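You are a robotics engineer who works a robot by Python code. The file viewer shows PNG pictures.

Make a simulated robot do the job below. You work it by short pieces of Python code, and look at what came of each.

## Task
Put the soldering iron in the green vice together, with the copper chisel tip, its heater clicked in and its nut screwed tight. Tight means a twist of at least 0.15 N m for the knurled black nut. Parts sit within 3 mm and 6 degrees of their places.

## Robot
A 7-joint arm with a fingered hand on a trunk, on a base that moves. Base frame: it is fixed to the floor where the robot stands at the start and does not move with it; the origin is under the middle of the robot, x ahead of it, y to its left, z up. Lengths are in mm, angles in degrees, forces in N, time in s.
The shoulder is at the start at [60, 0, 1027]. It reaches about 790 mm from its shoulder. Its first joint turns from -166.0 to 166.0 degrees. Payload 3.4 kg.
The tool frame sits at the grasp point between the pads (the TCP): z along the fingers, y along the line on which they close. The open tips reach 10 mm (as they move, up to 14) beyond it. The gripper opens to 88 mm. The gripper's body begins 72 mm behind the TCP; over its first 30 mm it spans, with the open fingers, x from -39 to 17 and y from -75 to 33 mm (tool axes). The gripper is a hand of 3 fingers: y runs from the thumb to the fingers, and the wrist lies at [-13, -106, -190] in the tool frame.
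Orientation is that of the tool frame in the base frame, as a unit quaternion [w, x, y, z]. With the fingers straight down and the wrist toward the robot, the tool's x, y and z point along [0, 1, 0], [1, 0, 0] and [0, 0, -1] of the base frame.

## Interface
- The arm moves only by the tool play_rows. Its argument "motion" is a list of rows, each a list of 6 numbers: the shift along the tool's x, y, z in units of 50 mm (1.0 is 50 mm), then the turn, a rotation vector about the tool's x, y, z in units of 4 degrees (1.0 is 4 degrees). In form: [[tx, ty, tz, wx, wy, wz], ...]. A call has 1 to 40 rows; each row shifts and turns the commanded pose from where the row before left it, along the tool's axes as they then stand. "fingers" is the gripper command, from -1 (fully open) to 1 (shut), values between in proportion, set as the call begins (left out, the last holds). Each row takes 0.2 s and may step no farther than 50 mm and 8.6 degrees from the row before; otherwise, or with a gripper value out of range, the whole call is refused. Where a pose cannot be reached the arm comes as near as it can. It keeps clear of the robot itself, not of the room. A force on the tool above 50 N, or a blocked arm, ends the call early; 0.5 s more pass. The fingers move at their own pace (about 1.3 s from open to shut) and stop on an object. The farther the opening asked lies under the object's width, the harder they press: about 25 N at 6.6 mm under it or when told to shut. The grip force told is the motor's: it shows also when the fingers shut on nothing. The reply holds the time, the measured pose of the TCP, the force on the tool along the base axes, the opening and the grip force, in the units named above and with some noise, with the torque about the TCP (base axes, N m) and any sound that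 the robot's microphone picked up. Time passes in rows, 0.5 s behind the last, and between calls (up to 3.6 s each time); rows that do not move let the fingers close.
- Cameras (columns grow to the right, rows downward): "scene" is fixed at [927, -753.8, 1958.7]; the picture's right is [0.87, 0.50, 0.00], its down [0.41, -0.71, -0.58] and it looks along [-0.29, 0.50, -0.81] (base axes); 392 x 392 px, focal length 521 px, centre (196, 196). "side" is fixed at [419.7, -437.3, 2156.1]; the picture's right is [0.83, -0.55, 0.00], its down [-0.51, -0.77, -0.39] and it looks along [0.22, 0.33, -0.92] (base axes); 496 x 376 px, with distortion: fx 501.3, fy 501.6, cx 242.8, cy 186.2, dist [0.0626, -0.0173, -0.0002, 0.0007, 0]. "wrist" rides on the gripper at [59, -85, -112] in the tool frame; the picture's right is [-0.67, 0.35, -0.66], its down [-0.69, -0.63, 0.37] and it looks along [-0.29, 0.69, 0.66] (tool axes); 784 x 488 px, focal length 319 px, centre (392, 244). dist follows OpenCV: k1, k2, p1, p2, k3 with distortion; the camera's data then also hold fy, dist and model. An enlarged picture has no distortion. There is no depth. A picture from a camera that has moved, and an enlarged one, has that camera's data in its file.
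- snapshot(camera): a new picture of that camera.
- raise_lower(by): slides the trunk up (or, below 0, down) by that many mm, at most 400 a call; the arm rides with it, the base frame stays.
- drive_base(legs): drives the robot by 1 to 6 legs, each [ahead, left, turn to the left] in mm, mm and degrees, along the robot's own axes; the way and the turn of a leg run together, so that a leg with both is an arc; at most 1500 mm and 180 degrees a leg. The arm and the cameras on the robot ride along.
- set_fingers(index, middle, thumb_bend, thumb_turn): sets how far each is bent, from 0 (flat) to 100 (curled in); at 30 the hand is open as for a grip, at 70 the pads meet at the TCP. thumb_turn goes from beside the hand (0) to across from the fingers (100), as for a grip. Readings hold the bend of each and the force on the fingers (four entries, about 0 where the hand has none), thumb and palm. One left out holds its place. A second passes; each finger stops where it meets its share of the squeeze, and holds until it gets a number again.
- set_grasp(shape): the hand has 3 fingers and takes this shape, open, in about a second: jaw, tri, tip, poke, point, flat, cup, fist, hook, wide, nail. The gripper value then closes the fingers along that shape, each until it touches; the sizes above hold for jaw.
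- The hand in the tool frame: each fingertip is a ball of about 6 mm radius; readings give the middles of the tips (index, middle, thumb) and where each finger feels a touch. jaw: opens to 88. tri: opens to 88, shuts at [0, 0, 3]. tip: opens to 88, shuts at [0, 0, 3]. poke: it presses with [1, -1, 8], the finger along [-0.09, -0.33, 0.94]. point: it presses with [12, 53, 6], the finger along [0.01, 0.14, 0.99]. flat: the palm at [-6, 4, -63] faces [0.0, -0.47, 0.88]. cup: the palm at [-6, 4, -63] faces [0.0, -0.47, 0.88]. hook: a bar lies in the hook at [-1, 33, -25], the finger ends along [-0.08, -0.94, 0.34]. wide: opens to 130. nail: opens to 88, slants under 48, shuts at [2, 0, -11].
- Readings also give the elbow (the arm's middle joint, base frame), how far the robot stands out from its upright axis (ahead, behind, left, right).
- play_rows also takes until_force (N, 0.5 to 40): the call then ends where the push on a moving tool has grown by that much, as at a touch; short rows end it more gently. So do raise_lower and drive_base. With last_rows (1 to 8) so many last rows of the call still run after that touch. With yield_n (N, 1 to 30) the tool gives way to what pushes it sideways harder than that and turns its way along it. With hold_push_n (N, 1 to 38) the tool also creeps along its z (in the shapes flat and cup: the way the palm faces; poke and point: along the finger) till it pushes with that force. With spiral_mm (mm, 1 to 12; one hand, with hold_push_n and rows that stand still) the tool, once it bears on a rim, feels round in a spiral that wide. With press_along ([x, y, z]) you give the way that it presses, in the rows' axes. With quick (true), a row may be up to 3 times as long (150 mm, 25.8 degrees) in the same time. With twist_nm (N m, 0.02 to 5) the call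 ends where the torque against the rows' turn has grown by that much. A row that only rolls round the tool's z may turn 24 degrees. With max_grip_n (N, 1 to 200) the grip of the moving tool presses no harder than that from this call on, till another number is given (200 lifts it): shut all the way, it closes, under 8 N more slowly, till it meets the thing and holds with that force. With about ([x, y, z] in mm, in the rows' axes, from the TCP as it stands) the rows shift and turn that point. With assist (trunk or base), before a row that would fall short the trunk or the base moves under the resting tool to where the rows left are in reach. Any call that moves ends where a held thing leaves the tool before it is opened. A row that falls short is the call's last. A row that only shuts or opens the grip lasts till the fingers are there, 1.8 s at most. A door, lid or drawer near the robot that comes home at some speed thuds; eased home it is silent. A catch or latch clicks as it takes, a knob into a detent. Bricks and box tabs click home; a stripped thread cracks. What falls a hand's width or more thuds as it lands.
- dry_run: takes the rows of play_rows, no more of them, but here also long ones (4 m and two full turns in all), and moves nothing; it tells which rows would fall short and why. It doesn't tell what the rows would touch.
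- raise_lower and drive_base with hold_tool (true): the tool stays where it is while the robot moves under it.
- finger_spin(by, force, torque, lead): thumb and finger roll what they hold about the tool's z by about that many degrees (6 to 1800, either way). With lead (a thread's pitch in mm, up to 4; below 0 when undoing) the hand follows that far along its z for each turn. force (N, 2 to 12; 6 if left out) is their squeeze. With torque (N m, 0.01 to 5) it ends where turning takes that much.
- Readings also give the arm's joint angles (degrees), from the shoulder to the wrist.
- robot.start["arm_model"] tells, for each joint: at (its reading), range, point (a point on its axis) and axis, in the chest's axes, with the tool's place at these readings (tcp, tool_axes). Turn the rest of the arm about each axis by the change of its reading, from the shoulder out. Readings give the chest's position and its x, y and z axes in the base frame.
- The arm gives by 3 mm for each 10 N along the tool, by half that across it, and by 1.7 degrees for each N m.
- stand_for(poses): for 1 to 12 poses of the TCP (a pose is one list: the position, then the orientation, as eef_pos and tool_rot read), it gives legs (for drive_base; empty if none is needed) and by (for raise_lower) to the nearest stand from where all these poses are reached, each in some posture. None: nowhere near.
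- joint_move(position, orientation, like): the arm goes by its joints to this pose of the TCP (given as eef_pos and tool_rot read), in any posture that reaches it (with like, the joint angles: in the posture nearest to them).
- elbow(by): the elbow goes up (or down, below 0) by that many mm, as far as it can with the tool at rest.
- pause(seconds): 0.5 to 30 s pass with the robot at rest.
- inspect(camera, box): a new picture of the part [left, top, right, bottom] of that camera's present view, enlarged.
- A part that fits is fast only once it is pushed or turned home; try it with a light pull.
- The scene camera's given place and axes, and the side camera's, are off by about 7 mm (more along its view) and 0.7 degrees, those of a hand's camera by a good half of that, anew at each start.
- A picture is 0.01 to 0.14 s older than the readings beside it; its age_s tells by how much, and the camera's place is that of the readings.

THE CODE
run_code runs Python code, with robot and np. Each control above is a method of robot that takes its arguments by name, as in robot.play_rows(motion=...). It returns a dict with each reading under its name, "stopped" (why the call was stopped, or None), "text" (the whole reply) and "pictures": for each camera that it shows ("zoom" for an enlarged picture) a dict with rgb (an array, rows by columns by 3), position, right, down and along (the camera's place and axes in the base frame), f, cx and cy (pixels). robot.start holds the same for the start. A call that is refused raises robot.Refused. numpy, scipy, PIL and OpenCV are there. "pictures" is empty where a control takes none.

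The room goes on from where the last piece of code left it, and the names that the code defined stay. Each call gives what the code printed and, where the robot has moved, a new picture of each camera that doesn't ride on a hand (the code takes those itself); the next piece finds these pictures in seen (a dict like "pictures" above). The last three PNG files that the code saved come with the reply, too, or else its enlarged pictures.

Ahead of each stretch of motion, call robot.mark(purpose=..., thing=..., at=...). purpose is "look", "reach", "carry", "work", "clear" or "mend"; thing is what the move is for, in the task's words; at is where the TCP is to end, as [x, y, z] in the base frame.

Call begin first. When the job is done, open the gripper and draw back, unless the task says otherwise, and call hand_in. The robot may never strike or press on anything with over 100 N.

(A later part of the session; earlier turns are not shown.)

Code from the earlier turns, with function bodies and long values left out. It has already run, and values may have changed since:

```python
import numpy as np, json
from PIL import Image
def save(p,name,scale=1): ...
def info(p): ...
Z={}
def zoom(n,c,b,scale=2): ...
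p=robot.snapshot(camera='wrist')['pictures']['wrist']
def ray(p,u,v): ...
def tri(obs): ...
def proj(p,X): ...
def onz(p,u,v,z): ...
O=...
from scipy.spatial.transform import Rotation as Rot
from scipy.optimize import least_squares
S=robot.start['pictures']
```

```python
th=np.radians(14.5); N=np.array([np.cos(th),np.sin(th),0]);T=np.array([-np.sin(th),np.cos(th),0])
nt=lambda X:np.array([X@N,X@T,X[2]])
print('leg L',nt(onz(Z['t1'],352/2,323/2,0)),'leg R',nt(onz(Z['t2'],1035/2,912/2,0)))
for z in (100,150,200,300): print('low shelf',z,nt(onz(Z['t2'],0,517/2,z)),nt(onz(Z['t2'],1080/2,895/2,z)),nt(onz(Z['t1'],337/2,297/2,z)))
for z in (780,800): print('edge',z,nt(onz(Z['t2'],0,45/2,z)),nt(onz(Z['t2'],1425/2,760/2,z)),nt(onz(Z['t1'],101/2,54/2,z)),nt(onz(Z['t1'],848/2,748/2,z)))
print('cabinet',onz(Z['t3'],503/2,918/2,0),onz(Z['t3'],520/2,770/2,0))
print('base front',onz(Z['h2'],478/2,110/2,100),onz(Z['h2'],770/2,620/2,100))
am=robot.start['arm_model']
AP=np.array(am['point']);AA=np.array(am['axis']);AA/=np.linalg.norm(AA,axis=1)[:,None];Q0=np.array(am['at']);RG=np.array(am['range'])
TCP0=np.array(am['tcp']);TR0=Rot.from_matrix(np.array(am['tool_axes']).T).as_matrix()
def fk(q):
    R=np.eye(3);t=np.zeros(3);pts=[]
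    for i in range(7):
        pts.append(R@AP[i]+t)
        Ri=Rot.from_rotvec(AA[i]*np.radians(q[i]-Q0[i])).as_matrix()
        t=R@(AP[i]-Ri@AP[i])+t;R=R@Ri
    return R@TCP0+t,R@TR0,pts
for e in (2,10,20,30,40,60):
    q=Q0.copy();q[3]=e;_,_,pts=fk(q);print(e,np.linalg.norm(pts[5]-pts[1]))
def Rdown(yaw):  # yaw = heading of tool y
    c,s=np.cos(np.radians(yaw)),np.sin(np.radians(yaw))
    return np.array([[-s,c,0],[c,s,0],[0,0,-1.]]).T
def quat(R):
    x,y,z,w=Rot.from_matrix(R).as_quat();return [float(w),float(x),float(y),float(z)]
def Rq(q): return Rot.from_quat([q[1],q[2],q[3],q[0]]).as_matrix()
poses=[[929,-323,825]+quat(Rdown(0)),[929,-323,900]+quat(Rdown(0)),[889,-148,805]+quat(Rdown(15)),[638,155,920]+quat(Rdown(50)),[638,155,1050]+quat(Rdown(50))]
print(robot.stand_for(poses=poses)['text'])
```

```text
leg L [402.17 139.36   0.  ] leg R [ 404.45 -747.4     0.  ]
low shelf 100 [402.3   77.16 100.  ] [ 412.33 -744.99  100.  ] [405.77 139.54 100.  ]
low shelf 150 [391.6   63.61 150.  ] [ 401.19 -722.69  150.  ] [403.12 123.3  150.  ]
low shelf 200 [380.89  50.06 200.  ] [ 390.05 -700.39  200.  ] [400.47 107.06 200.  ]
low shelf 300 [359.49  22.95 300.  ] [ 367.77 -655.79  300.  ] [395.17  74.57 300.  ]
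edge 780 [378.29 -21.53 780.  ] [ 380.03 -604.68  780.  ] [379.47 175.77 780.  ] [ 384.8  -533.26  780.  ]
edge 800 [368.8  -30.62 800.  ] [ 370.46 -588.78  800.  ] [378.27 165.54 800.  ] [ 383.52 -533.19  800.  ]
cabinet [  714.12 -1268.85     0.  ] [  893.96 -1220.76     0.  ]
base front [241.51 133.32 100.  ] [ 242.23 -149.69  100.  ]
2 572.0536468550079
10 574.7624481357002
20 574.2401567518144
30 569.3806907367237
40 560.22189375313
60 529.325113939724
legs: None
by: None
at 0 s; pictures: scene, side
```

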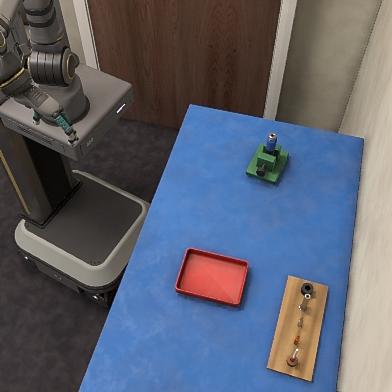

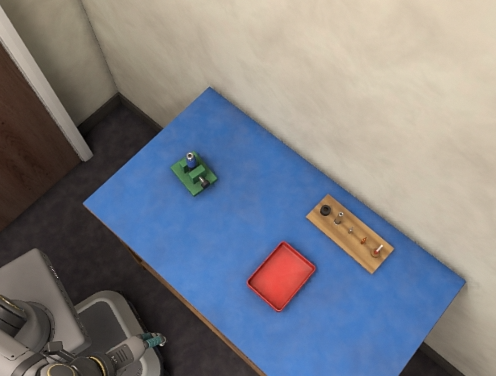

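```python
import cv2
st=robot.start
POSE={}  # pose id -> (pos,R)
POSE['p0']=(np.array(st['eef_pos']),Rq(st['tool_rot']))
for n,p in Z.items():
    p['cam']='scene' if abs(p['position'][0]-927)<1 else ('side' if abs(p['position'][0]-419.7)<1 else 'wrist'); p['pose']='p0'
def camR(p): return np.array([p['right'],p['down'],p['along']],float).T
pw=Z['w0'];WT=POSE['p0'][1].T@(np.array(pw['position'])-POSE['p0'][0]);WR=POSE['p0'][1].T@camR(pw)
print(WT,np.round(WR.T,4).tolist(), pw['right'],pw['position'], st['tool_rot'])
def overlay(n,pts,name=None,scale=2,p=None):
    p=p or Z[n];im=cv2.resize(np.asarray(p['rgb']).astype(np.uint8),None,fx=scale,fy=scale,interpolation=cv2.INTER_CUBIC)
    for X,r in pts:
        u=proj(p,X)*scale;d=(np.array(X)-p['position'])@np.array(p['along'])
        cv2.circle(im,(int(u[0]*16),int(u[1]*16)),int(max(1,r*p['f']/d*scale)*16),(255,255,0),1,cv2.LINE_AA,4)
    Image.fromarray(im).save((name or n)+'_o.png')
tips=[POSE['p0'][0]+POSE['p0'][1]@np.array(t) for t in st['fingertips']]
for n in ('h1','h2','t3'): overlay(n,[(t,6) for t in tips])
```

```text
[  58.9  -85.3 -111.8] [[-0.6691, 0.3482, -0.6566], [-0.6859, -0.6294, 0.3652], [-0.2861, 0.6947, 0.6599]] [ 0.35 -0.67  0.66] [ 210.4 -186.9 1246.5] [0.0, 0.707, 0.707, 0.0]
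at 0 s; pictures: h1_o.png, h2_o.png, t3_o.png
```

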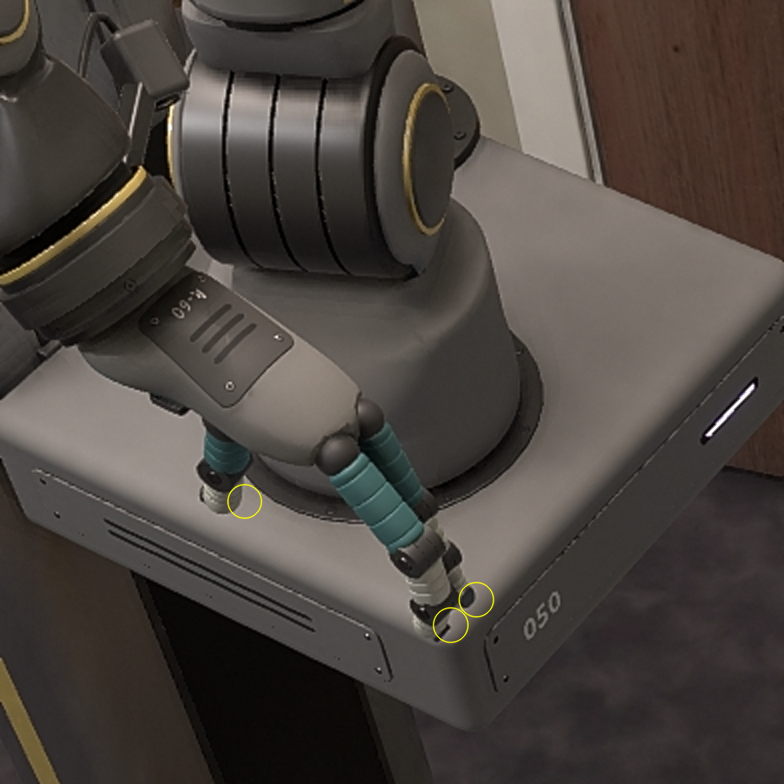

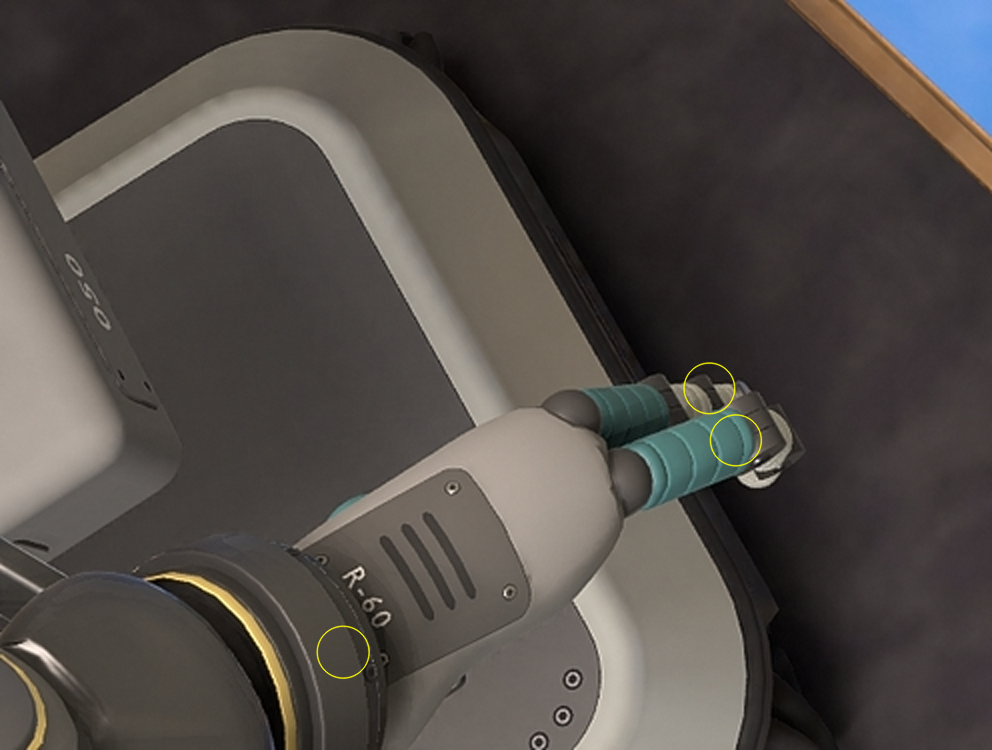

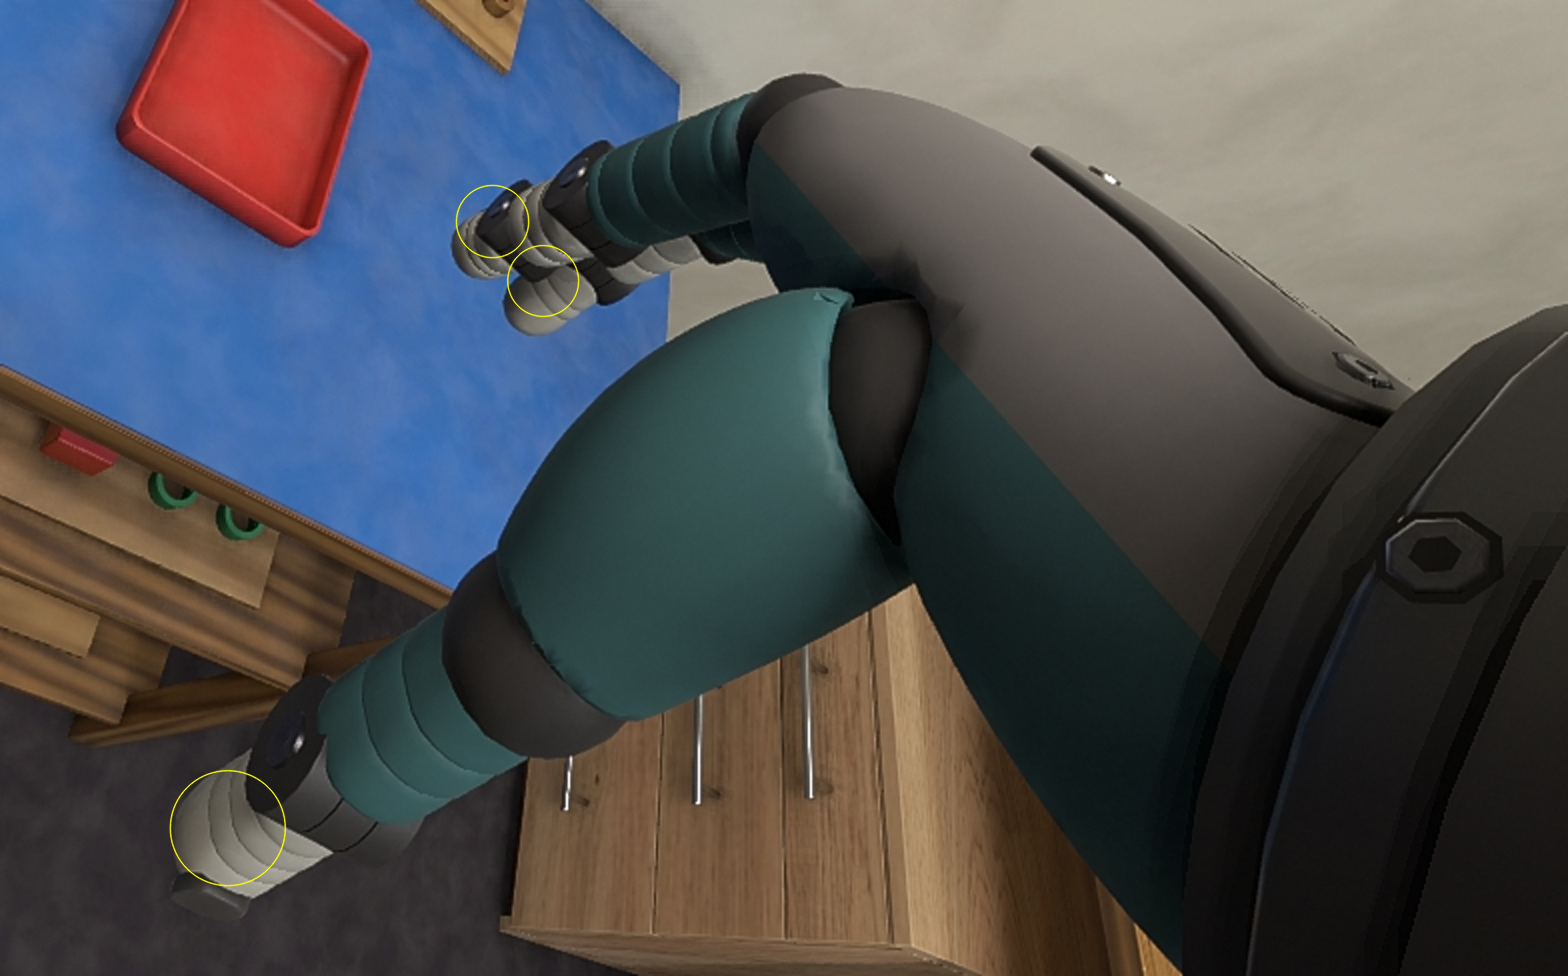

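```python
PAR={};PRI={}
def par(n,v,s=None):
    PAR[n]=np.atleast_1d(np.array(v,float))
    if s is not None: PRI[n]=(PAR[n].copy(),np.atleast_1d(np.array(s,float)))
par('scene',np.zeros(6),[4,4,7,.45,.45,.45]);par('side',np.zeros(6),[4,4,7,.45,.45,.45]);par('wrist',np.zeros(6),[2.5,2.5,4,.27,.27,.27])
def addpose(n,r,s=(.3,.3,.3,.08,.08,.08)):
    POSE[n]=(np.array(r['eef_pos'],float),Rq(r['tool_rot']));par('pose_'+n,np.zeros(6),s)
addpose('p0',st)
def rv(d): return cv2.Rodrigues(np.radians(np.asarray(d,float)))[0]
def tool(n,P=None):
    P=P or PAR;d=P['pose_'+n];t,R=POSE[n];return t+d[:3],rv(d[3:])@R
def cam(p,P=None):
    P=P or PAR;d=P[p['cam']];R=camR(p);c=np.array(p['position'],float)
    c=c+R@d[:3];R=R@rv(d[3:])
    if p['cam']=='wrist':
        e=P['pose_'+p['pose']];t=POSE[p['pose']][0];E=rv(e[3:]);c=t+e[:3]+E@(c-t);R=E@R
    return c,R
def cal(n,P=None):
    p=Z[n];c,R=cam(p,P);q=dict(p);q.update(position=c,right=R[:,0],down=R[:,1],along=R[:,2]);return q
OBS=[] # (pic, fun(P)->X, u, v, sigma, label)
EXTRA=[]
def free(n,X):
    par(n,X);return lambda P:P[n]
def solve(verbose=True,thr=2.0):
    keys=list(PAR);sz=[len(PAR[k]) for k in keys];x0=np.concatenate([PAR[k] for k in keys]);ix=np.cumsum([0]+sz)
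    un=lambda x:{k:x[ix[i]:ix[i+1]] for i,k in enumerate(keys)}
    def f(x):
        P=un(x);C={};out=[]
        for n,fn,u,v,s,l in OBS:
            p=Z[n];key=(p['cam'],p['pose'] if p['cam']=='wrist' else 0)
            if key not in C: C[key]=cam(p,P)
            c,R=C[key];w=(fn(P)-c)@R
            out+= [(p['cx']+p['f']*w[0]/w[2]-u)/s,(p['cy']+p['f']*w[1]/w[2]-v)/s]
        out=[np.array(out)]+[np.atleast_1d(e(P)) for e in EXTRA]+[(P[k]-m)/s for k,(m,s) in PRI.items()]
        return np.concatenate(out)
    r=least_squares(f,x0,loss='soft_l1',f_scale=2.0,x_scale='jac');PAR.update({k:v.copy() for k,v in un(r.x).items()})
    try: sd=np.sqrt(np.diag(np.linalg.pinv(r.jac.T@r.jac)))
    except: sd=x0*0
    global SD;SD=un(sd)
    res=r.fun[:2*len(OBS)].reshape(-1,2)
    if verbose:
        print('rms',np.sqrt((res**2).mean()))
        for o,e in zip(OBS,res):
            if np.abs(e).max()>thr: print('  big',o[0],o[5],e*o[4])
def show(*ks):
    for k in ks: print(k,PAR[k],'+-',SD[k])
par('zb',790)
for n,xy in dict(nut=(889,-148),slv=(900,-191),steel=(909,-235),cu=(920,-278),heat=(929,-322),c1=(931,-108),c2=(984,-340),c3=(887,-362),c4=(834,-130)).items(): par(n,xy)
for n,h in dict(h_nut=19,h_slv=64,h_steel=50,h_cu=50,h_heat=78,h_red=30).items(): par(n,h)
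def vp(o,h): 
    if isinstance(h,str): return lambda P:np.array([P[o][0],P[o][1],P['zb'][0]+P[h][0]])
    return lambda P:np.array([P[o][0],P[o][1],P['zb'][0]+h])
par('sock',[638,155,915])
F=dict(nut_top=vp('nut','h_nut'),slv_top=vp('slv','h_slv'),slv_bot=vp('slv',1.5),steel_top=vp('steel','h_steel'),cu_top=vp('cu','h_cu'),heat_top=vp('heat','h_heat'),heat_red=vp('heat','h_red'),
 board_c1=vp('c1',0),board_c2=vp('c2',0),board_c3=vp('c3',0),board_c4=vp('c4',0),socket=lambda P:P['sock'])
for k,v in O.items():
    for a,u,w in v: OBS.append((a,F[k],u,w,1.0,k))
def tp(pose,X): 
    X=np.array(X,float)
    def fn(P):
        t,R=tool(pose,P);return t+R@X
    return fn
ft=st['fingertips']
for a,i,u,v,s in [('t3',0,484,246,2),('t3',1,536,302,1.5),('t3',2,232,832,3),('h1',1,428,623,1.5),('h1',2,221,496,1.5),('h2',1,759,464,1.5)]: OBS.append((a,tp('p0',ft[i]),u/2,v/2,s,'tip%d'%i))
# table corner, tray corners, vice corner
zoom('tc1','scene',[170,84,210,124]);zoom('tc2','side',[60,185,112,225]);zoom('tc3','scene',[165,235,260,320]);
solve();show('scene','side','wrist','zb','nut','slv','cu','heat','sock','h_nut','h_slv','h_cu','h_heat','h_red')
```

```text
tc1 {'position': [927.0, -753.8, 1958.7], 'right': [0.8657, 0.5005, 0.0], 'down': [0.4077, -0.7052, -0.5801], 'along': [-0.2903, 0.5022, -0.8146], 'f': 5109.4, 'cx': 254.8, 'cy': 1097.6, 'age_s': 0.031, 'rgb': (392, 392, 3)}
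tc2 {'position': [419.7, -437.3, 2156.1], 'right': [0.8335, -0.5525, 0.0], 'down': [-0.5082, -0.7667, -0.3923], 'along': [0.2168, 0.327, -0.9198], 'f': 4725.5, 'cx': 1717.5, 'cy': 11.3, 'age_s': 0.047, 'rgb': (375, 496, 3)}
tc3 {'position': [927.0, -753.8, 1958.7], 'right': [0.8657, 0.5005, 0.0], 'down': [0.4077, -0.7052, -0.5801], 'along': [-0.2903, 0.5022, -0.8146], 'f': 2151.3, 'cx': 127.9, 'cy': -140.3, 'age_s': 0.031, 'rgb': (392, 392, 3)}
rms 0.5893702879737879
  big sb board_c3 [ 0.45 -2.08]
scene [ 2.17  1.48  1.12  0.05  0.28 -0.05] +- [3.07 2.87 4.94 0.15 0.15 0.18]
side [-1.6  -1.16  2.35  0.17 -0.2   0.19] +- [2.69 2.79 4.3  0.14 0.15 0.18]
wrist [ 1.13 -3.34 -5.99  0.13 -0.12  0.09] +- [0.62 0.76 1.21 0.19 0.17 0.15]
zb [789.03] +- [3.36]
nut [ 892.71 -141.06] +- [2.84 2.1 ]
slv [ 902.71 -185.05] +- [2.84 2.06]
cu [ 922.6  -272.86] +- [2.88 2.09]
heat [ 932.09 -316.76] +- [2.89 2.12]
sock [640.3  171.31 914.04] +- [2.21 2.66 2.99]
h_nut [19.58] +- [0.62]
h_slv [65.88] +- [0.64]
h_cu [48.82] +- [0.74]
h_heat [78.78] +- [0.74]
h_red [30.23] +- [0.62]
at 0 s; pictures: tc1.png, tc2.png, tc3.png
```

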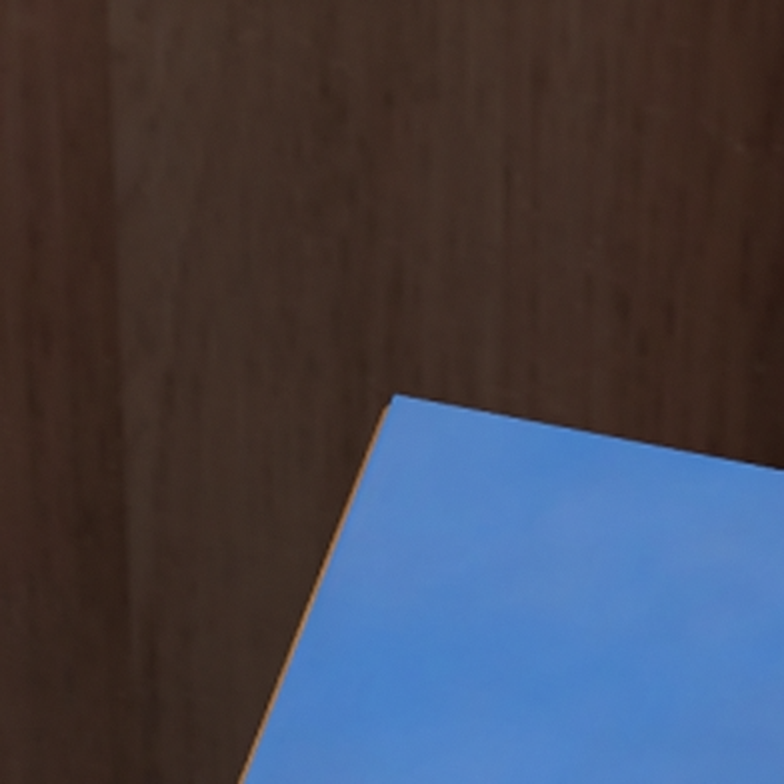

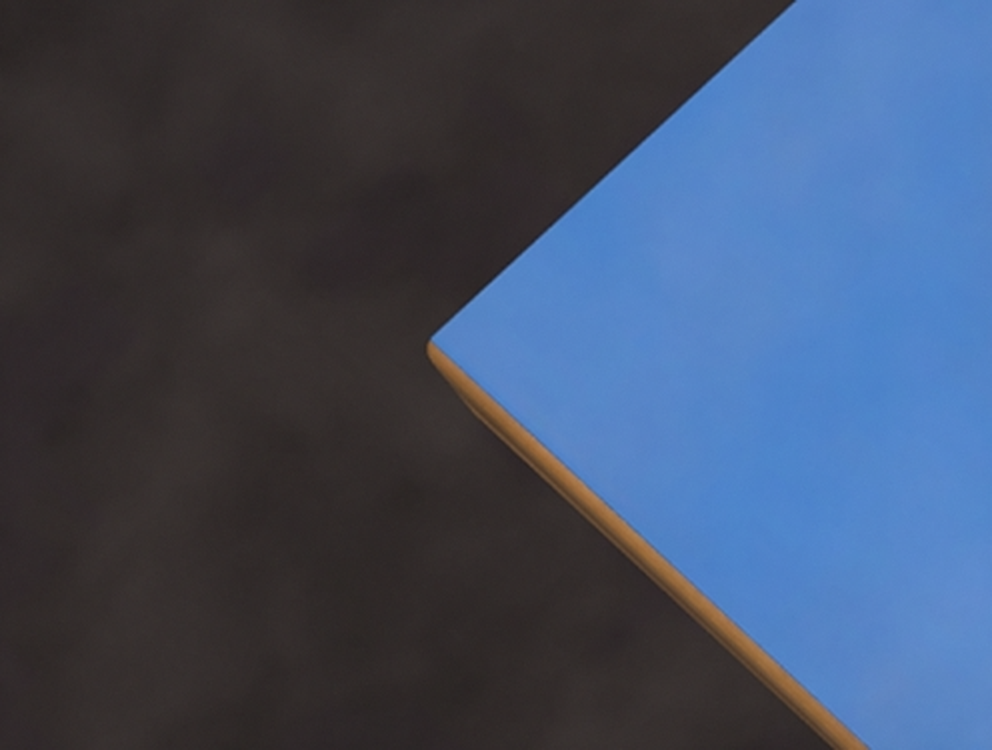

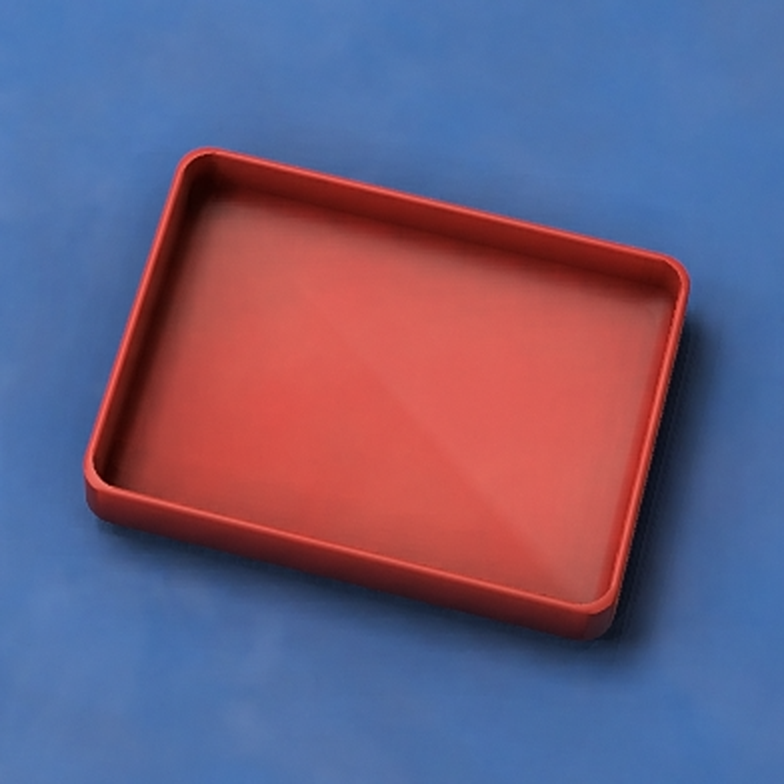

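```python
par('tcorner',[320,270,780])
OBS.append(('tc1',lambda P:P['tcorner'],395/2,394/2,1,'tc'));OBS.append(('tc2',lambda P:P['tcorner'],431/2,340/2,1,'tc'))
EXTRA.append(lambda P:(P['zb'][0]-9-P['tcorner'][2])/2)
solve();show('scene','side','wrist','zb','nut','slv','cu','heat','sock','tcorner','h_nut','h_slv','h_cu','h_heat','h_red')
t0,R0=tool('p0')
def T3(obs,s=2):
    X,e=tri([(cal(a),u/s,v/s) for a,u,v in obs]);return X,R0.T@(X-t0),e
print('index mcp',T3([('h1',367,416),('h2',571,411),('t3',803,130)]))
print('mid mcp',T3([('h1',338,455),('h2',622,480)]))
print('screw',T3([('h1',277,338),('h2',452,488)]),T3([('h1',229,386),('h2',509,592)]))
print('chest corner',T3([('h1',470,722),('h2',172,478)]))
print('leg L',nt(onz(cal('t1'),352/2,323/2,0)),'leg R',nt(onz(cal('t2'),1035/2,912/2,0)))
for z in (100,150): print('low shelf',z,nt(onz(cal('t2'),0,517/2,z)),nt(onz(cal('t2'),1080/2,895/2,z)),nt(onz(cal('t1'),337/2,297/2,z)))
for z in (780,): print('edge',z,nt(onz(cal('t2'),0,45/2,z)),nt(onz(cal('t2'),1425/2,760/2,z)),nt(onz(cal('t1'),101/2,54/2,z)),nt(onz(cal('t1'),848/2,748/2,z)))
print('base front',onz(cal('h2'),478/2,110/2,100),onz(cal('h2'),770/2,620/2,100))
for k in ('heat','cu','slv','nut'): print(k,nt(np.r_[PAR[k],0]))
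print(nt(PAR['sock']))
for ps in ([[932,-317,825]+quat(Rdown(14))],[[640,171,950]+quat(Rdown(14))],[[932,-317,825]+quat(Rdown(0)),[640,171,950]+quat(Rdown(50))]):
    r=robot.stand_for(poses=ps);print(r['text'])
```

```text
Traceback (most recent call last):
  File "code10", line 5, in <module>
    solve();show('scene','side','wrist','zb','nut','slv','cu','heat','sock','tcorner','h_nut','h_slv','h_cu','h_heat','h_red')
    ~~~~~^^
  File "code9", line 37, in solve
    r=least_squares(f,x0,loss='soft_l1',f_scale=2.0,x_scale='jac');PAR.update({k:v.copy() for k,v in un(r.x).items()})
  File "code9", line 31, in f
    p=Z[n];key=(p['cam'],p['pose'] if p['cam']=='wrist' else 0)
                ~^^^^^^^
KeyError: 'cam'
at 0 s; pictures: none, as the robot has not moved
```

```python
CUR='p0'
def zoom(n,c,b,scale=2,sv=True):
    r=robot.inspect(camera=c,box=[int(round(x)) for x in b]); p=r['pictures']['zoom']; p['cam']=c;p['pose']=CUR;Z[n]=p
    if sv: save(p,n+'.png',scale)
    return p
for n,c in (('tc1','scene'),('tc2','side'),('tc3','scene')): Z[n]['cam']=c;Z[n]['pose']='p0'
solve();show('scene','side','wrist','zb','nut','slv','cu','heat','sock','tcorner','h_nut','h_slv','h_cu','h_heat','h_red')
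t0,R0=tool('p0')
def T3(obs,s=2):
    X,e=tri([(cal(a),u/s,v/s) for a,u,v in obs]);return X,R0.T@(X-t0),e
print('index mcp',T3([('h1',367,416),('h2',571,411),('t3',803,130)]))
print('mid mcp',T3([('h1',338,455),('h2',622,480)]))
print('screw',T3([('h1',277,338),('h2',452,488)]),T3([('h1',229,386),('h2',509,592)]))
print('chest corner',T3([('h1',470,722),('h2',172,478)]))
print('leg L',nt(onz(cal('t1'),352/2,323/2,0)),'leg R',nt(onz(cal('t2'),1035/2,912/2,0)))
for z in (100,150): print('low shelf',z,nt(onz(cal('t2'),0,517/2,z)),nt(onz(cal('t2'),1080/2,895/2,z)),nt(onz(cal('t1'),337/2,297/2,z)))
for z in (780,): print('edge',z,nt(onz(cal('t2'),0,45/2,z)),nt(onz(cal('t2'),1425/2,760/2,z)),nt(onz(cal('t1'),101/2,54/2,z)),nt(onz(cal('t1'),848/2,748/2,z)))
print('base front',onz(cal('h2'),478/2,110/2,100),onz(cal('h2'),770/2,620/2,100))
for k in ('heat','cu','slv','nut'): print(k,nt(np.r_[PAR[k],0]))
print(nt(PAR['sock']))
for ps in ([[932,-317,825]+quat(Rdown(14))],[[640,171,950]+quat(Rdown(14))],[[932,-317,825]+quat(Rdown(0)),[640,171,950]+quat(Rdown(50))]):
    r=robot.stand_for(poses=ps);print(r['text'])
```

```text
rms 0.592365759416922
  big d3 cu_top [-2.01  1.33]
  big sb board_c3 [ 0.43 -2.09]
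scene [ 1.71 -0.23  0.81 -0.04  0.31 -0.06] +- [2.91 2.47 4.87 0.13 0.14 0.18]
side [-1.15 -1.05  1.57  0.19 -0.21  0.21] +- [2.63 2.71 4.16 0.14 0.14 0.17]
wrist [ 1.14 -3.36 -6.01  0.13 -0.12  0.08] +- [0.62 0.76 1.2  0.18 0.17 0.15]
zb [788.68] +- [3.3]
nut [ 893.13 -141.02] +- [2.82 2.08]
slv [ 903.1  -185.05] +- [2.81 2.05]
cu [ 922.97 -272.9 ] +- [2.86 2.08]
heat [ 932.44 -316.83] +- [2.87 2.11]
sock [640.6  171.8  913.28] +- [2.18 2.56 2.91]
tcorner [321.6  276.81 780.69] +- [1.95 3.25 3.68]
h_nut [19.57] +- [0.61]
h_slv [65.97] +- [0.63]
h_cu [48.91] +- [0.74]
h_heat [78.92] +- [0.73]
h_red [30.29] +- [0.62]
index mcp (array([ 320.24, -235.21, 1201.87]), array([ 10.63,  24.53, -67.17]), [0.85, 0.91, 1.72])
mid mcp (array([ 323.08, -253.32, 1201.71]), array([ -7.49,  27.38, -67.01]), [0.15, 0.15])
screw (array([ 295.05, -240.23, 1230.09]), array([  5.61,  -0.66, -95.39]), [0.03, 0.03]) (array([ 295.06, -265.06, 1229.34]), array([-19.22,  -0.66, -94.64]), [0.27, 0.27])
chest corner (array([167.39, -97.63, 802.64]), array([ 148.09, -128.24,  332.13]), [1.82, 1.82])
leg L [402.33 154.32   0.  ] leg R [ 406.59 -741.43    0.  ]
low shelf 100 [403.95  86.68 100.  ] [ 414.46 -739.5   100.  ] [406.02 153.96 100.  ]
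low shelf 150 [393.2   72.93 150.  ] [ 403.25 -717.4   150.  ] [403.37 137.4  150.  ]
edge 780 [381.04 -13.06 780.  ] [ 382.62 -603.35  780.  ] [380.37 186.96 780.  ] [ 384.03 -523.62  780.  ]
base front [237.81 147.35 100.  ] [ 238.09 -136.22  100.  ]
heat [ 823.42 -540.21    0.  ]
cu [ 825.24 -495.3     0.  ]
slv [ 828.   -405.28    0.  ]
nut [ 829.37 -360.15    0.  ]
[663.21   5.94 913.28]
legs: [[750.0, -900.0, 0.0], [0.0, 0.0, 30.0]]
by: 0.0
legs: [[75.0, 0.0, 0.0]]
by: 0.0
legs: [[225.0, -375.0, 0.0], [0.0, 0.0, 15.0]]
by: 0.0
at 0 s; pictures: scene, side
```

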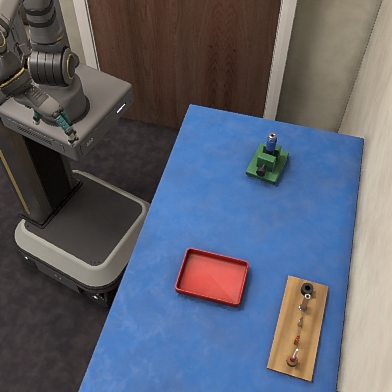

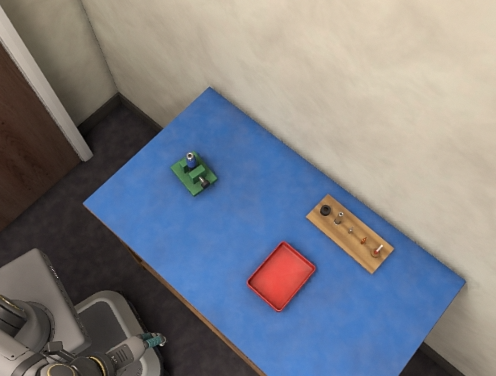

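```python
def box(n_or_cam,X,hw,hh=None):
    base=dict(scene=S['scene'],side=S['side'])[n_or_cam];q=dict(base);q['cam']=n_or_cam;c,R=cam(q);w=(np.array(X)-c)@R;x,y=w[0]/w[2],w[1]/w[2]
    if n_or_cam=='side':
        r2=x*x+y*y;k=1+.0626*r2-.0173*r2*r2;x*=k;y*=k
    u=base['cx']+base['f']*x;v=base['cy']+base['f']*y;hh=hh or hw
    return [u-hw,v-hh,u+hw,v+hh]
zoom('k1','scene',box('scene',PAR['sock']-[0,0,10],16));zoom('k2','side',box('side',PAR['sock']-[0,0,10],18,14));
def brief(r,keys=('t','stopped','eef_pos','tool_rot','ft_force','wrist_torque','finger_gap','gripper_force','fingertips','finger forces','joint angles')):
    print(r['text'])
tgt=135*N-370*T;h=np.radians(14.5/2);Rz=lambda a:rv([0,0,a])
leg=Rz(-7.25)@tgt/(np.sin(h)/h);print(tgt,leg)
robot.mark(purpose='reach',thing='heater',at=[932,-317,819])
r=robot.drive_base(legs=[[float(leg[0]),float(leg[1]),14.5]]);brief(r)
```

```text
[ 223.34 -324.41    0.  ] [ 181.1  -350.94    0.  ]
t: 2.5
eef_pos: [572.5, -481.7, 1133.1]
tool_rot: [0.001, 0.612, 0.791, 0.0]
ft_force: [-0.5, -0.8, -0.2]
wrist_torque: [0.05, 0.03, 0.01]
finger_gap: 87.5
gripper_force: 0.1
shape: jaw
bend: [30.0, 30.0, 30.0, 97.0]
finger forces: [0.1, 0.0, 0.0, 0.0, 0.0, 0.0]
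fingertips: [[4.8, 49.6, 2.3], [-8.9, 48.9, 2.6], [0.0, -50.0, 1.1]]
joint angles: [66.4, -12.0, 2.7, 101.9, 34.6, 74.6, -68.5]
elbow: [271.4, -285.1, 1290.6]
trunk travel left (down, up): [-500.0, 90.0]
robot x, y, heading: [223.3, -317.2, 14.6]
stands out: [360.0, 268.0, 272.0, 304.0]
chest position: [223.0, -318.0, 1026.9]
chest axes: [[0.9683, 0.2498, 0.0008], [-0.2498, 0.9683, -0.0005], [-0.0009, 0.0003, 1.0]]
at 3 s; pictures: scene, side, k1.png, k2.png
```

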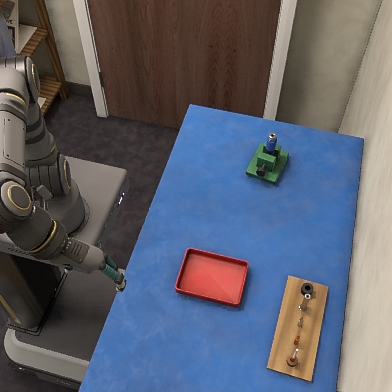

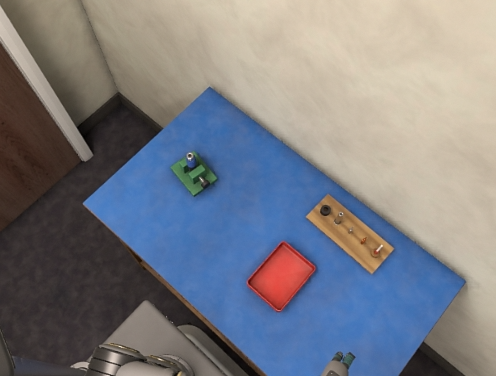

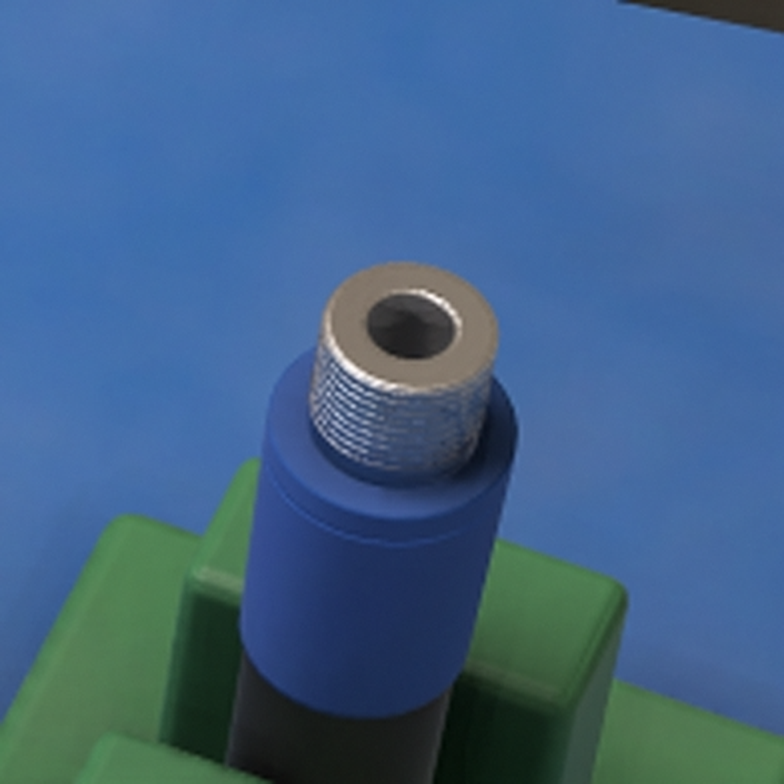

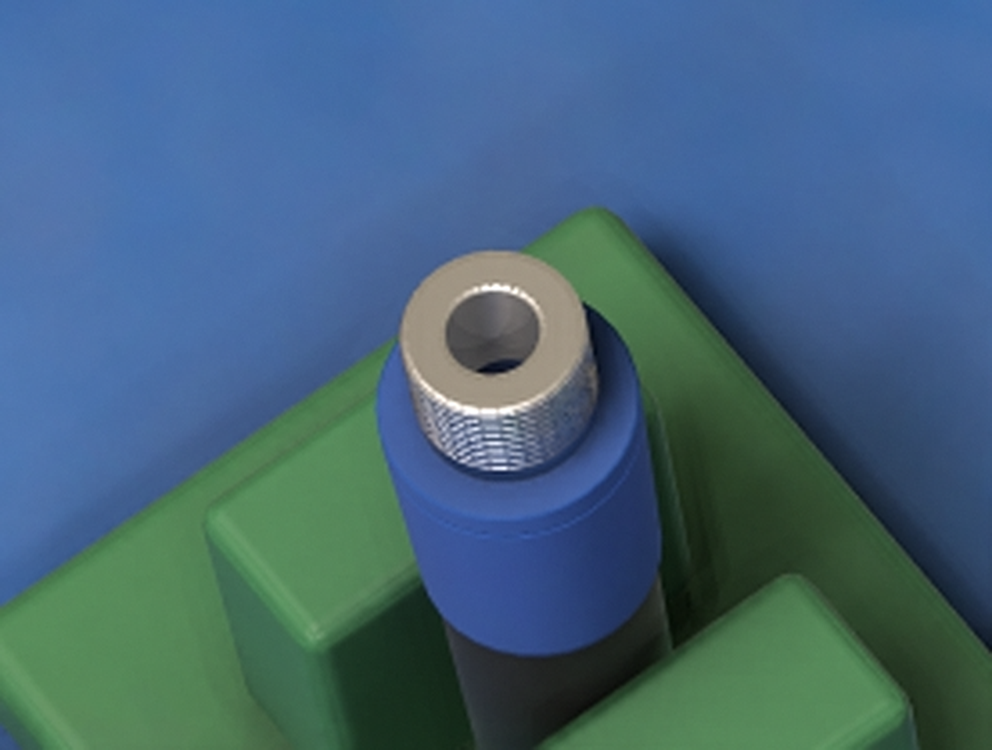

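```python
LAST=r
def newpose(n,r,s=(.3,.3,.3,.08,.08,.08)):
    global CUR;addpose(n,r,s);CUR=n;READ[n]=r
READ={'p0':st}
newpose('p1',r)
def wfull(n,sv=True):
    p=robot.snapshot(camera='wrist')['pictures']['wrist'];p['cam']='wrist';p['pose']=CUR;Z[n]=p
    if sv: save(p,n+'.png')
    return p
def wbox(X,hw,hh=None):
    p=cal('wf_'+CUR);u,v=proj(p,X);hh=hh or hw*488/784
    u=np.clip(u,hw,784-hw);v=np.clip(v,hh,488-hh)
    return [u-hw,v-hh,u+hw,v+hh]
wfull('wf_p1',False)
zoom('a1','wrist',wbox([913,-230,820],120))
t1,R1=tool('p1')
zoom('a2','scene',box('scene',t1+[0,0,30],33),sv=False);zoom('a3','side',[300,330,370,376],sv=False)
tips=[t1+R1@np.array(t) for t in r['fingertips']];TR=[5.3,5.7,6.5]
overlay('a2',list(zip(tips,TR)),p=cal('a2'));overlay('a3',list(zip(tips,TR))+[(t1+R1@np.array([10.6,24.5,-67.2]),7),(t1+R1@np.array([-7.5,27.4,-67]),7)],p=cal('a3'))
for k in F: print(k,proj(cal('a1'),F[k](PAR))*2)
```

```text
nut_top [517.88 249.93]
slv_top [712.78 272.16]
slv_bot [616.04 421.77]
steel_top [811.88 439.57]
cu_top [924.32 573.05]
heat_top [1092.82  638.2 ]
heat_red [1001.95  729.03]
board_c1 [529.27 165.13]
board_c2 [1095.26  779.85]
board_c3 [932.53 934.72]
board_c4 [274.07 260.53]
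socket [-2092.01 -2066.77]
at 3 s; pictures: a1.png, a2_o.png, a3_o.png
```

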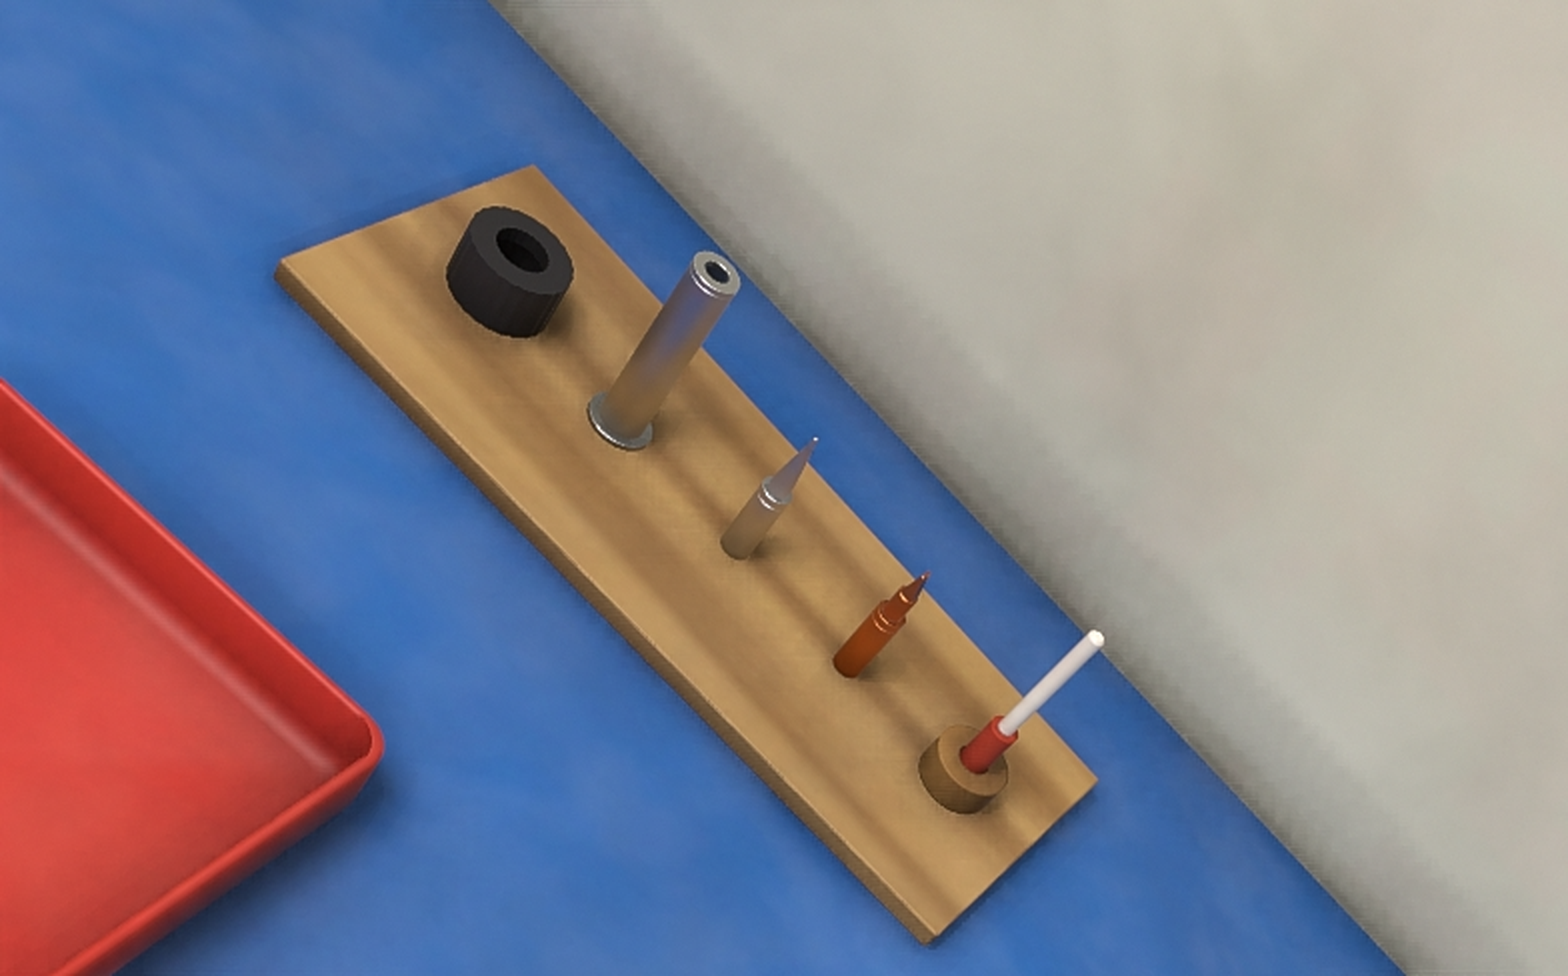

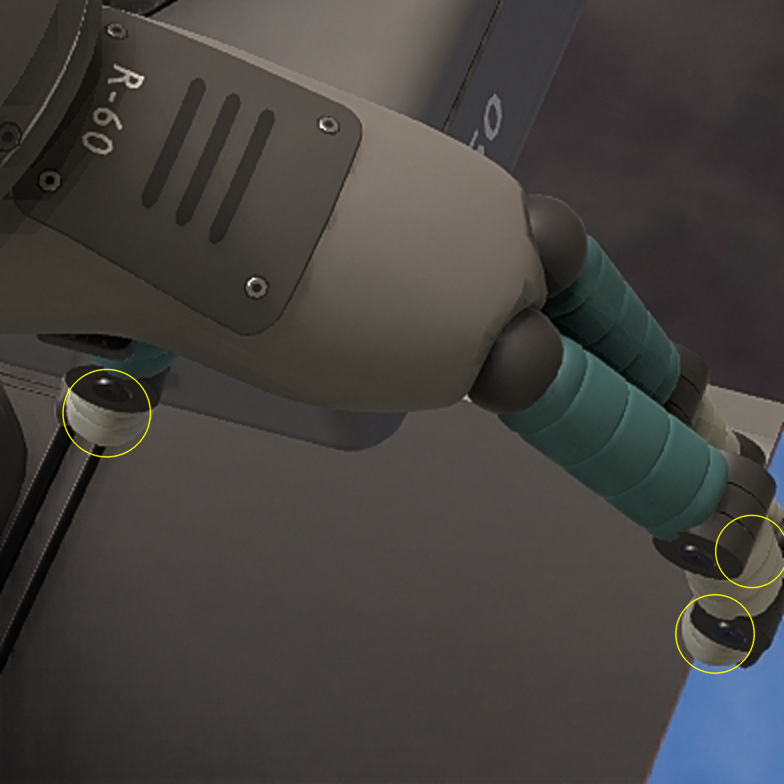

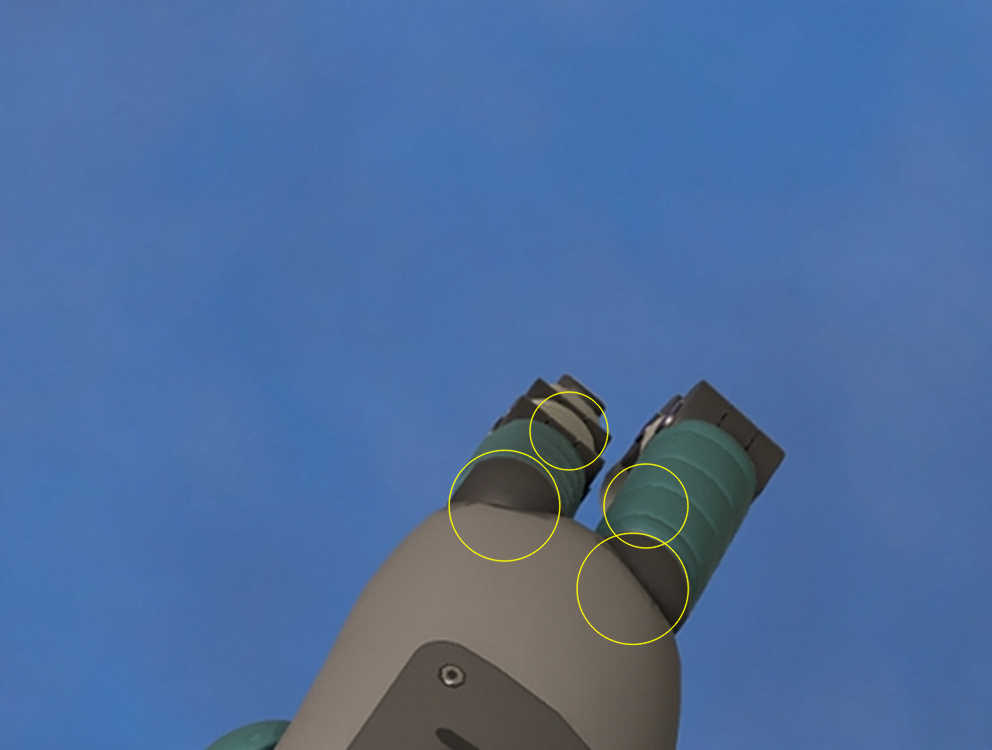

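```python
for k,u,v in [('nut_top',522,249),('slv_top',716,272),('slv_bot',620,420),('steel_top',815,439),('cu_top',927,574),('heat_top',1096,638),('heat_red',1005,729),('board_c1',534,164),('board_c2',1099,779),('board_c3',934,936),('board_c4',279,259)]:
    OBS.append(('a1',F[k],u/2,v/2,1.0,k))
par('scrA',[5.6,-.7,-95.4]);par('scrB',[-19.2,-.7,-94.6])
def tf(pose,name):
    def fn(P):
        t,R=tool(pose,P);return t+R@P[name]
    return fn
for a,ps,k,u,v in [('h1','p0','scrA',277,338),('h2','p0','scrA',452,488),('a2','p1','scrA',328,125),('a3','p1','scrA',451,676),('h1','p0','scrB',229,386),('h2','p0','scrB',509,592),('a2','p1','scrB',256,287)]:
    OBS.append((a,tf(ps,k),u/2,v/2,.7,k))
OBS.append(('a2',tp('p1',ft[1]),716/2,628/2,2,'tip1'));OBS.append(('a2',tp('p1',ft[2]),107/2,405/2,2,'tip2'))
OBS.append(('k1',F['socket'],411/2,325/2,1,'sock'));OBS.append(('k2',F['socket'],493/2,330/2,1,'sock'))
solve();show('scene','side','wrist','zb','nut','slv','cu','heat','sock','h_nut','h_slv','h_cu','h_heat','h_red','scrA','scrB','pose_p0','pose_p1')
CMD=[np.array(LAST['eef_pos'],float),Rq(LAST['tool_rot'])]
def logR(R): return np.degrees(Rot.from_matrix(R).as_rotvec())
def rows_from(poses,start=None):
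    p,R=start or CMD;out=[]
    for p2,R2 in poses:
        out.append([float(x) for x in np.r_[R.T@(p2-p)/50,logR(R.T@R2)/4]]);p,R=p2,R2
    return out
from scipy.interpolate import PchipInterpolator
def path(way,vmax=40,wmax=7,nmin=2,start=None,round_=25):
    # way: list of (pos,R); corners are rounded, speed eases in and out
    pts=[start or CMD]+[(np.array(p,float),R) for p,R in way]
    R0_=pts[0][1];V=np.array([np.r_[p,logR(R@R0_.T)] for p,R in pts])
    seg=np.maximum(np.linalg.norm(np.diff(V[:,:3],axis=0),axis=1),np.linalg.norm(np.diff(V[:,3:],axis=0),axis=1)*vmax/wmax)+1e-6
    s=np.r_[0,np.cumsum(seg)];L=s[-1];n=max(nmin,int(np.ceil(L/vmax*1.35)))
    u=np.linspace(0,1,n+1)[1:];a=.25;e=np.where(u<a,u*u/(2*a),np.where(u>1-a,1-a-(1-u)**2/(2*a),u-a/2))/(1-a)
    out=[]
    for x in e*L:
        w=min(round_,x,L-x);xs=np.linspace(x-w,x+w,21);v=np.array([np.interp(xs,s,V[:,i]).mean() for i in range(6)])
        out.append((v[:3],rv(v[3:])@R0_))
    return out
def play(poses,quiet=False,**kw):
    global CMD,LAST
    rows=rows_from(poses);r=robot.play_rows(motion=rows,**kw);LAST=r
    if r['stopped'] or any(k in kw for k in('hold_push_n','yield_n')): CMD=[np.array(r['eef_pos'],float),Rq(r['tool_rot'])]
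    else: CMD=[np.array(poses[-1][0],float),poses[-1][1]]
    if not quiet: print(r['text'])
    print('  err to aim',np.array(r['eef_pos'])-poses[-1][0],logR(Rq(r['tool_rot'])@poses[-1][1].T))
    return r
gv=lambda gap:1-2*gap/88
RH=Rdown(0);OFF=np.array([-2,1.5,0])
pg=np.r_[PAR['heat'],PAR['zb'][0]+79+28]-RH@OFF
ps=path([(pg+[-40,-15,45],RH),(pg,RH)]);print(len(ps),pg)
pfull=ps+path([(pg-[0,0,78],RH)],start=ps[-1])
print(robot.dry_run(motion=rows_from(pfull))['text'])
```

```text
rms 0.5338359716991364
  big sb board_c3 [ 0.24 -2.33]
scene [ 1.05  0.36 -1.11 -0.03  0.36 -0.04] +- [1.84 1.93 2.18 0.11 0.1  0.09]
side [-0.99 -1.18  1.53  0.19 -0.19  0.24] +- [2.4  2.05 1.8  0.12 0.12 0.07]
wrist [ 1.21 -3.44 -5.75  0.09 -0.16  0.03] +- [0.53 0.64 1.07 0.13 0.13 0.12]
zb [787.37] +- [2.03]
nut [ 894.19 -141.02] +- [1.26 1.15]
slv [ 904.16 -185.1 ] +- [1.24 1.07]
cu [ 924.01 -273.13] +- [1.27 1.  ]
heat [ 933.48 -317.14] +- [1.26 0.94]
sock [641.44 172.08 912.41] +- [0.98 1.39 1.86]
h_nut [19.58] +- [0.54]
h_slv [65.98] +- [0.49]
h_cu [48.8] +- [0.61]
h_heat [78.99] +- [0.59]
h_red [30.25] +- [0.55]
scrA [  5.32  -0.05 -96.48] +- [0.63 0.59 1.33]
scrB [-19.45  -0.35 -94.98] +- [0.7  0.66 1.48]
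pose_p0 [ 0.   -0.04 -0.05  0.03 -0.02 -0.02] +- [0.29 0.29 0.29 0.07 0.06 0.07]
pose_p1 [-0.01  0.03  0.05 -0.03  0.04  0.01] +- [0.29 0.29 0.29 0.07 0.07 0.07]
16 [ 931.98 -315.14  894.37]
every row is in reach
fingertips at the last pose, as now bent (base frame): [[982.0, -310.0, 815.0], [983.0, -324.0, 814.0], [883.0, -315.0, 816.0]]
at 3 s; pictures: scene, side
```

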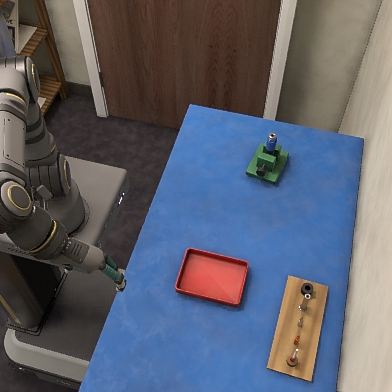

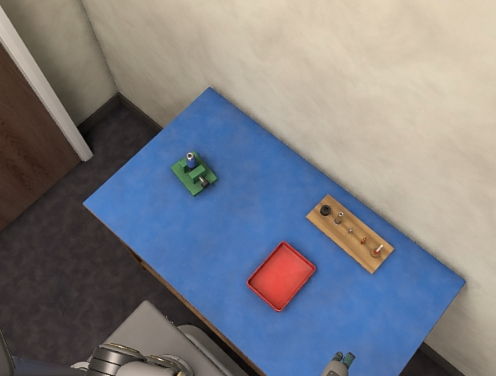

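```python
robot.mark(purpose='reach',thing='heater',at=[932,-315,817])
r=play(ps,fingers=gv(30))
newpose('p2',r)
wfull('wf_p2')
t,R=tool('p2')
zoom('b1','wrist',wbox(np.r_[PAR['heat'],850],110))
zoom('b2','scene',box('scene',t+[0,0,0],36))
```

```text
t: 6.3
eef_pos: [933.1, -315.0, 893.9]
tool_rot: [-0.003, 0.707, 0.708, 0.0]
ft_force: [0.2, 0.5, 0.1]
wrist_torque: [0.01, 0.03, 0.01]
finger_gap: 31.9
gripper_force: 0.0
shape: jaw
bend: [57.0, 56.0, 54.0, 100.0]
finger forces: [0.0, 0.0, 0.1, 0.1, 0.0, 0.0]
fingertips: [[5.2, 21.2, 2.9], [-8.8, 21.2, 2.8], [-0.6, -21.1, 1.5]]
joint angles: [20.1, 57.6, 6.4, 48.6, -4.6, 37.3, -1.1]
elbow: [520.9, -322.3, 1136.9]
joints allow a turn about the tool's z of: [40.0, -30.0]
trunk travel left (down, up): [-500.0, 90.0]
robot x, y, heading: [223.2, -317.0, 14.6]
stands out: [737.0, 268.0, 272.0, 272.0]
chest position: [223.9, -317.4, 1027.0]
chest axes: [[0.9683, 0.2496, -0.0001], [-0.2496, 0.9683, -0.0002], [0.0001, 0.0002, 1.0]]
  err to aim [ 1.12  0.14 -0.47] [0.24 0.24 0.08]
at 6 s; pictures: scene, side, wf_p2.png, b1.png, b2.png
```

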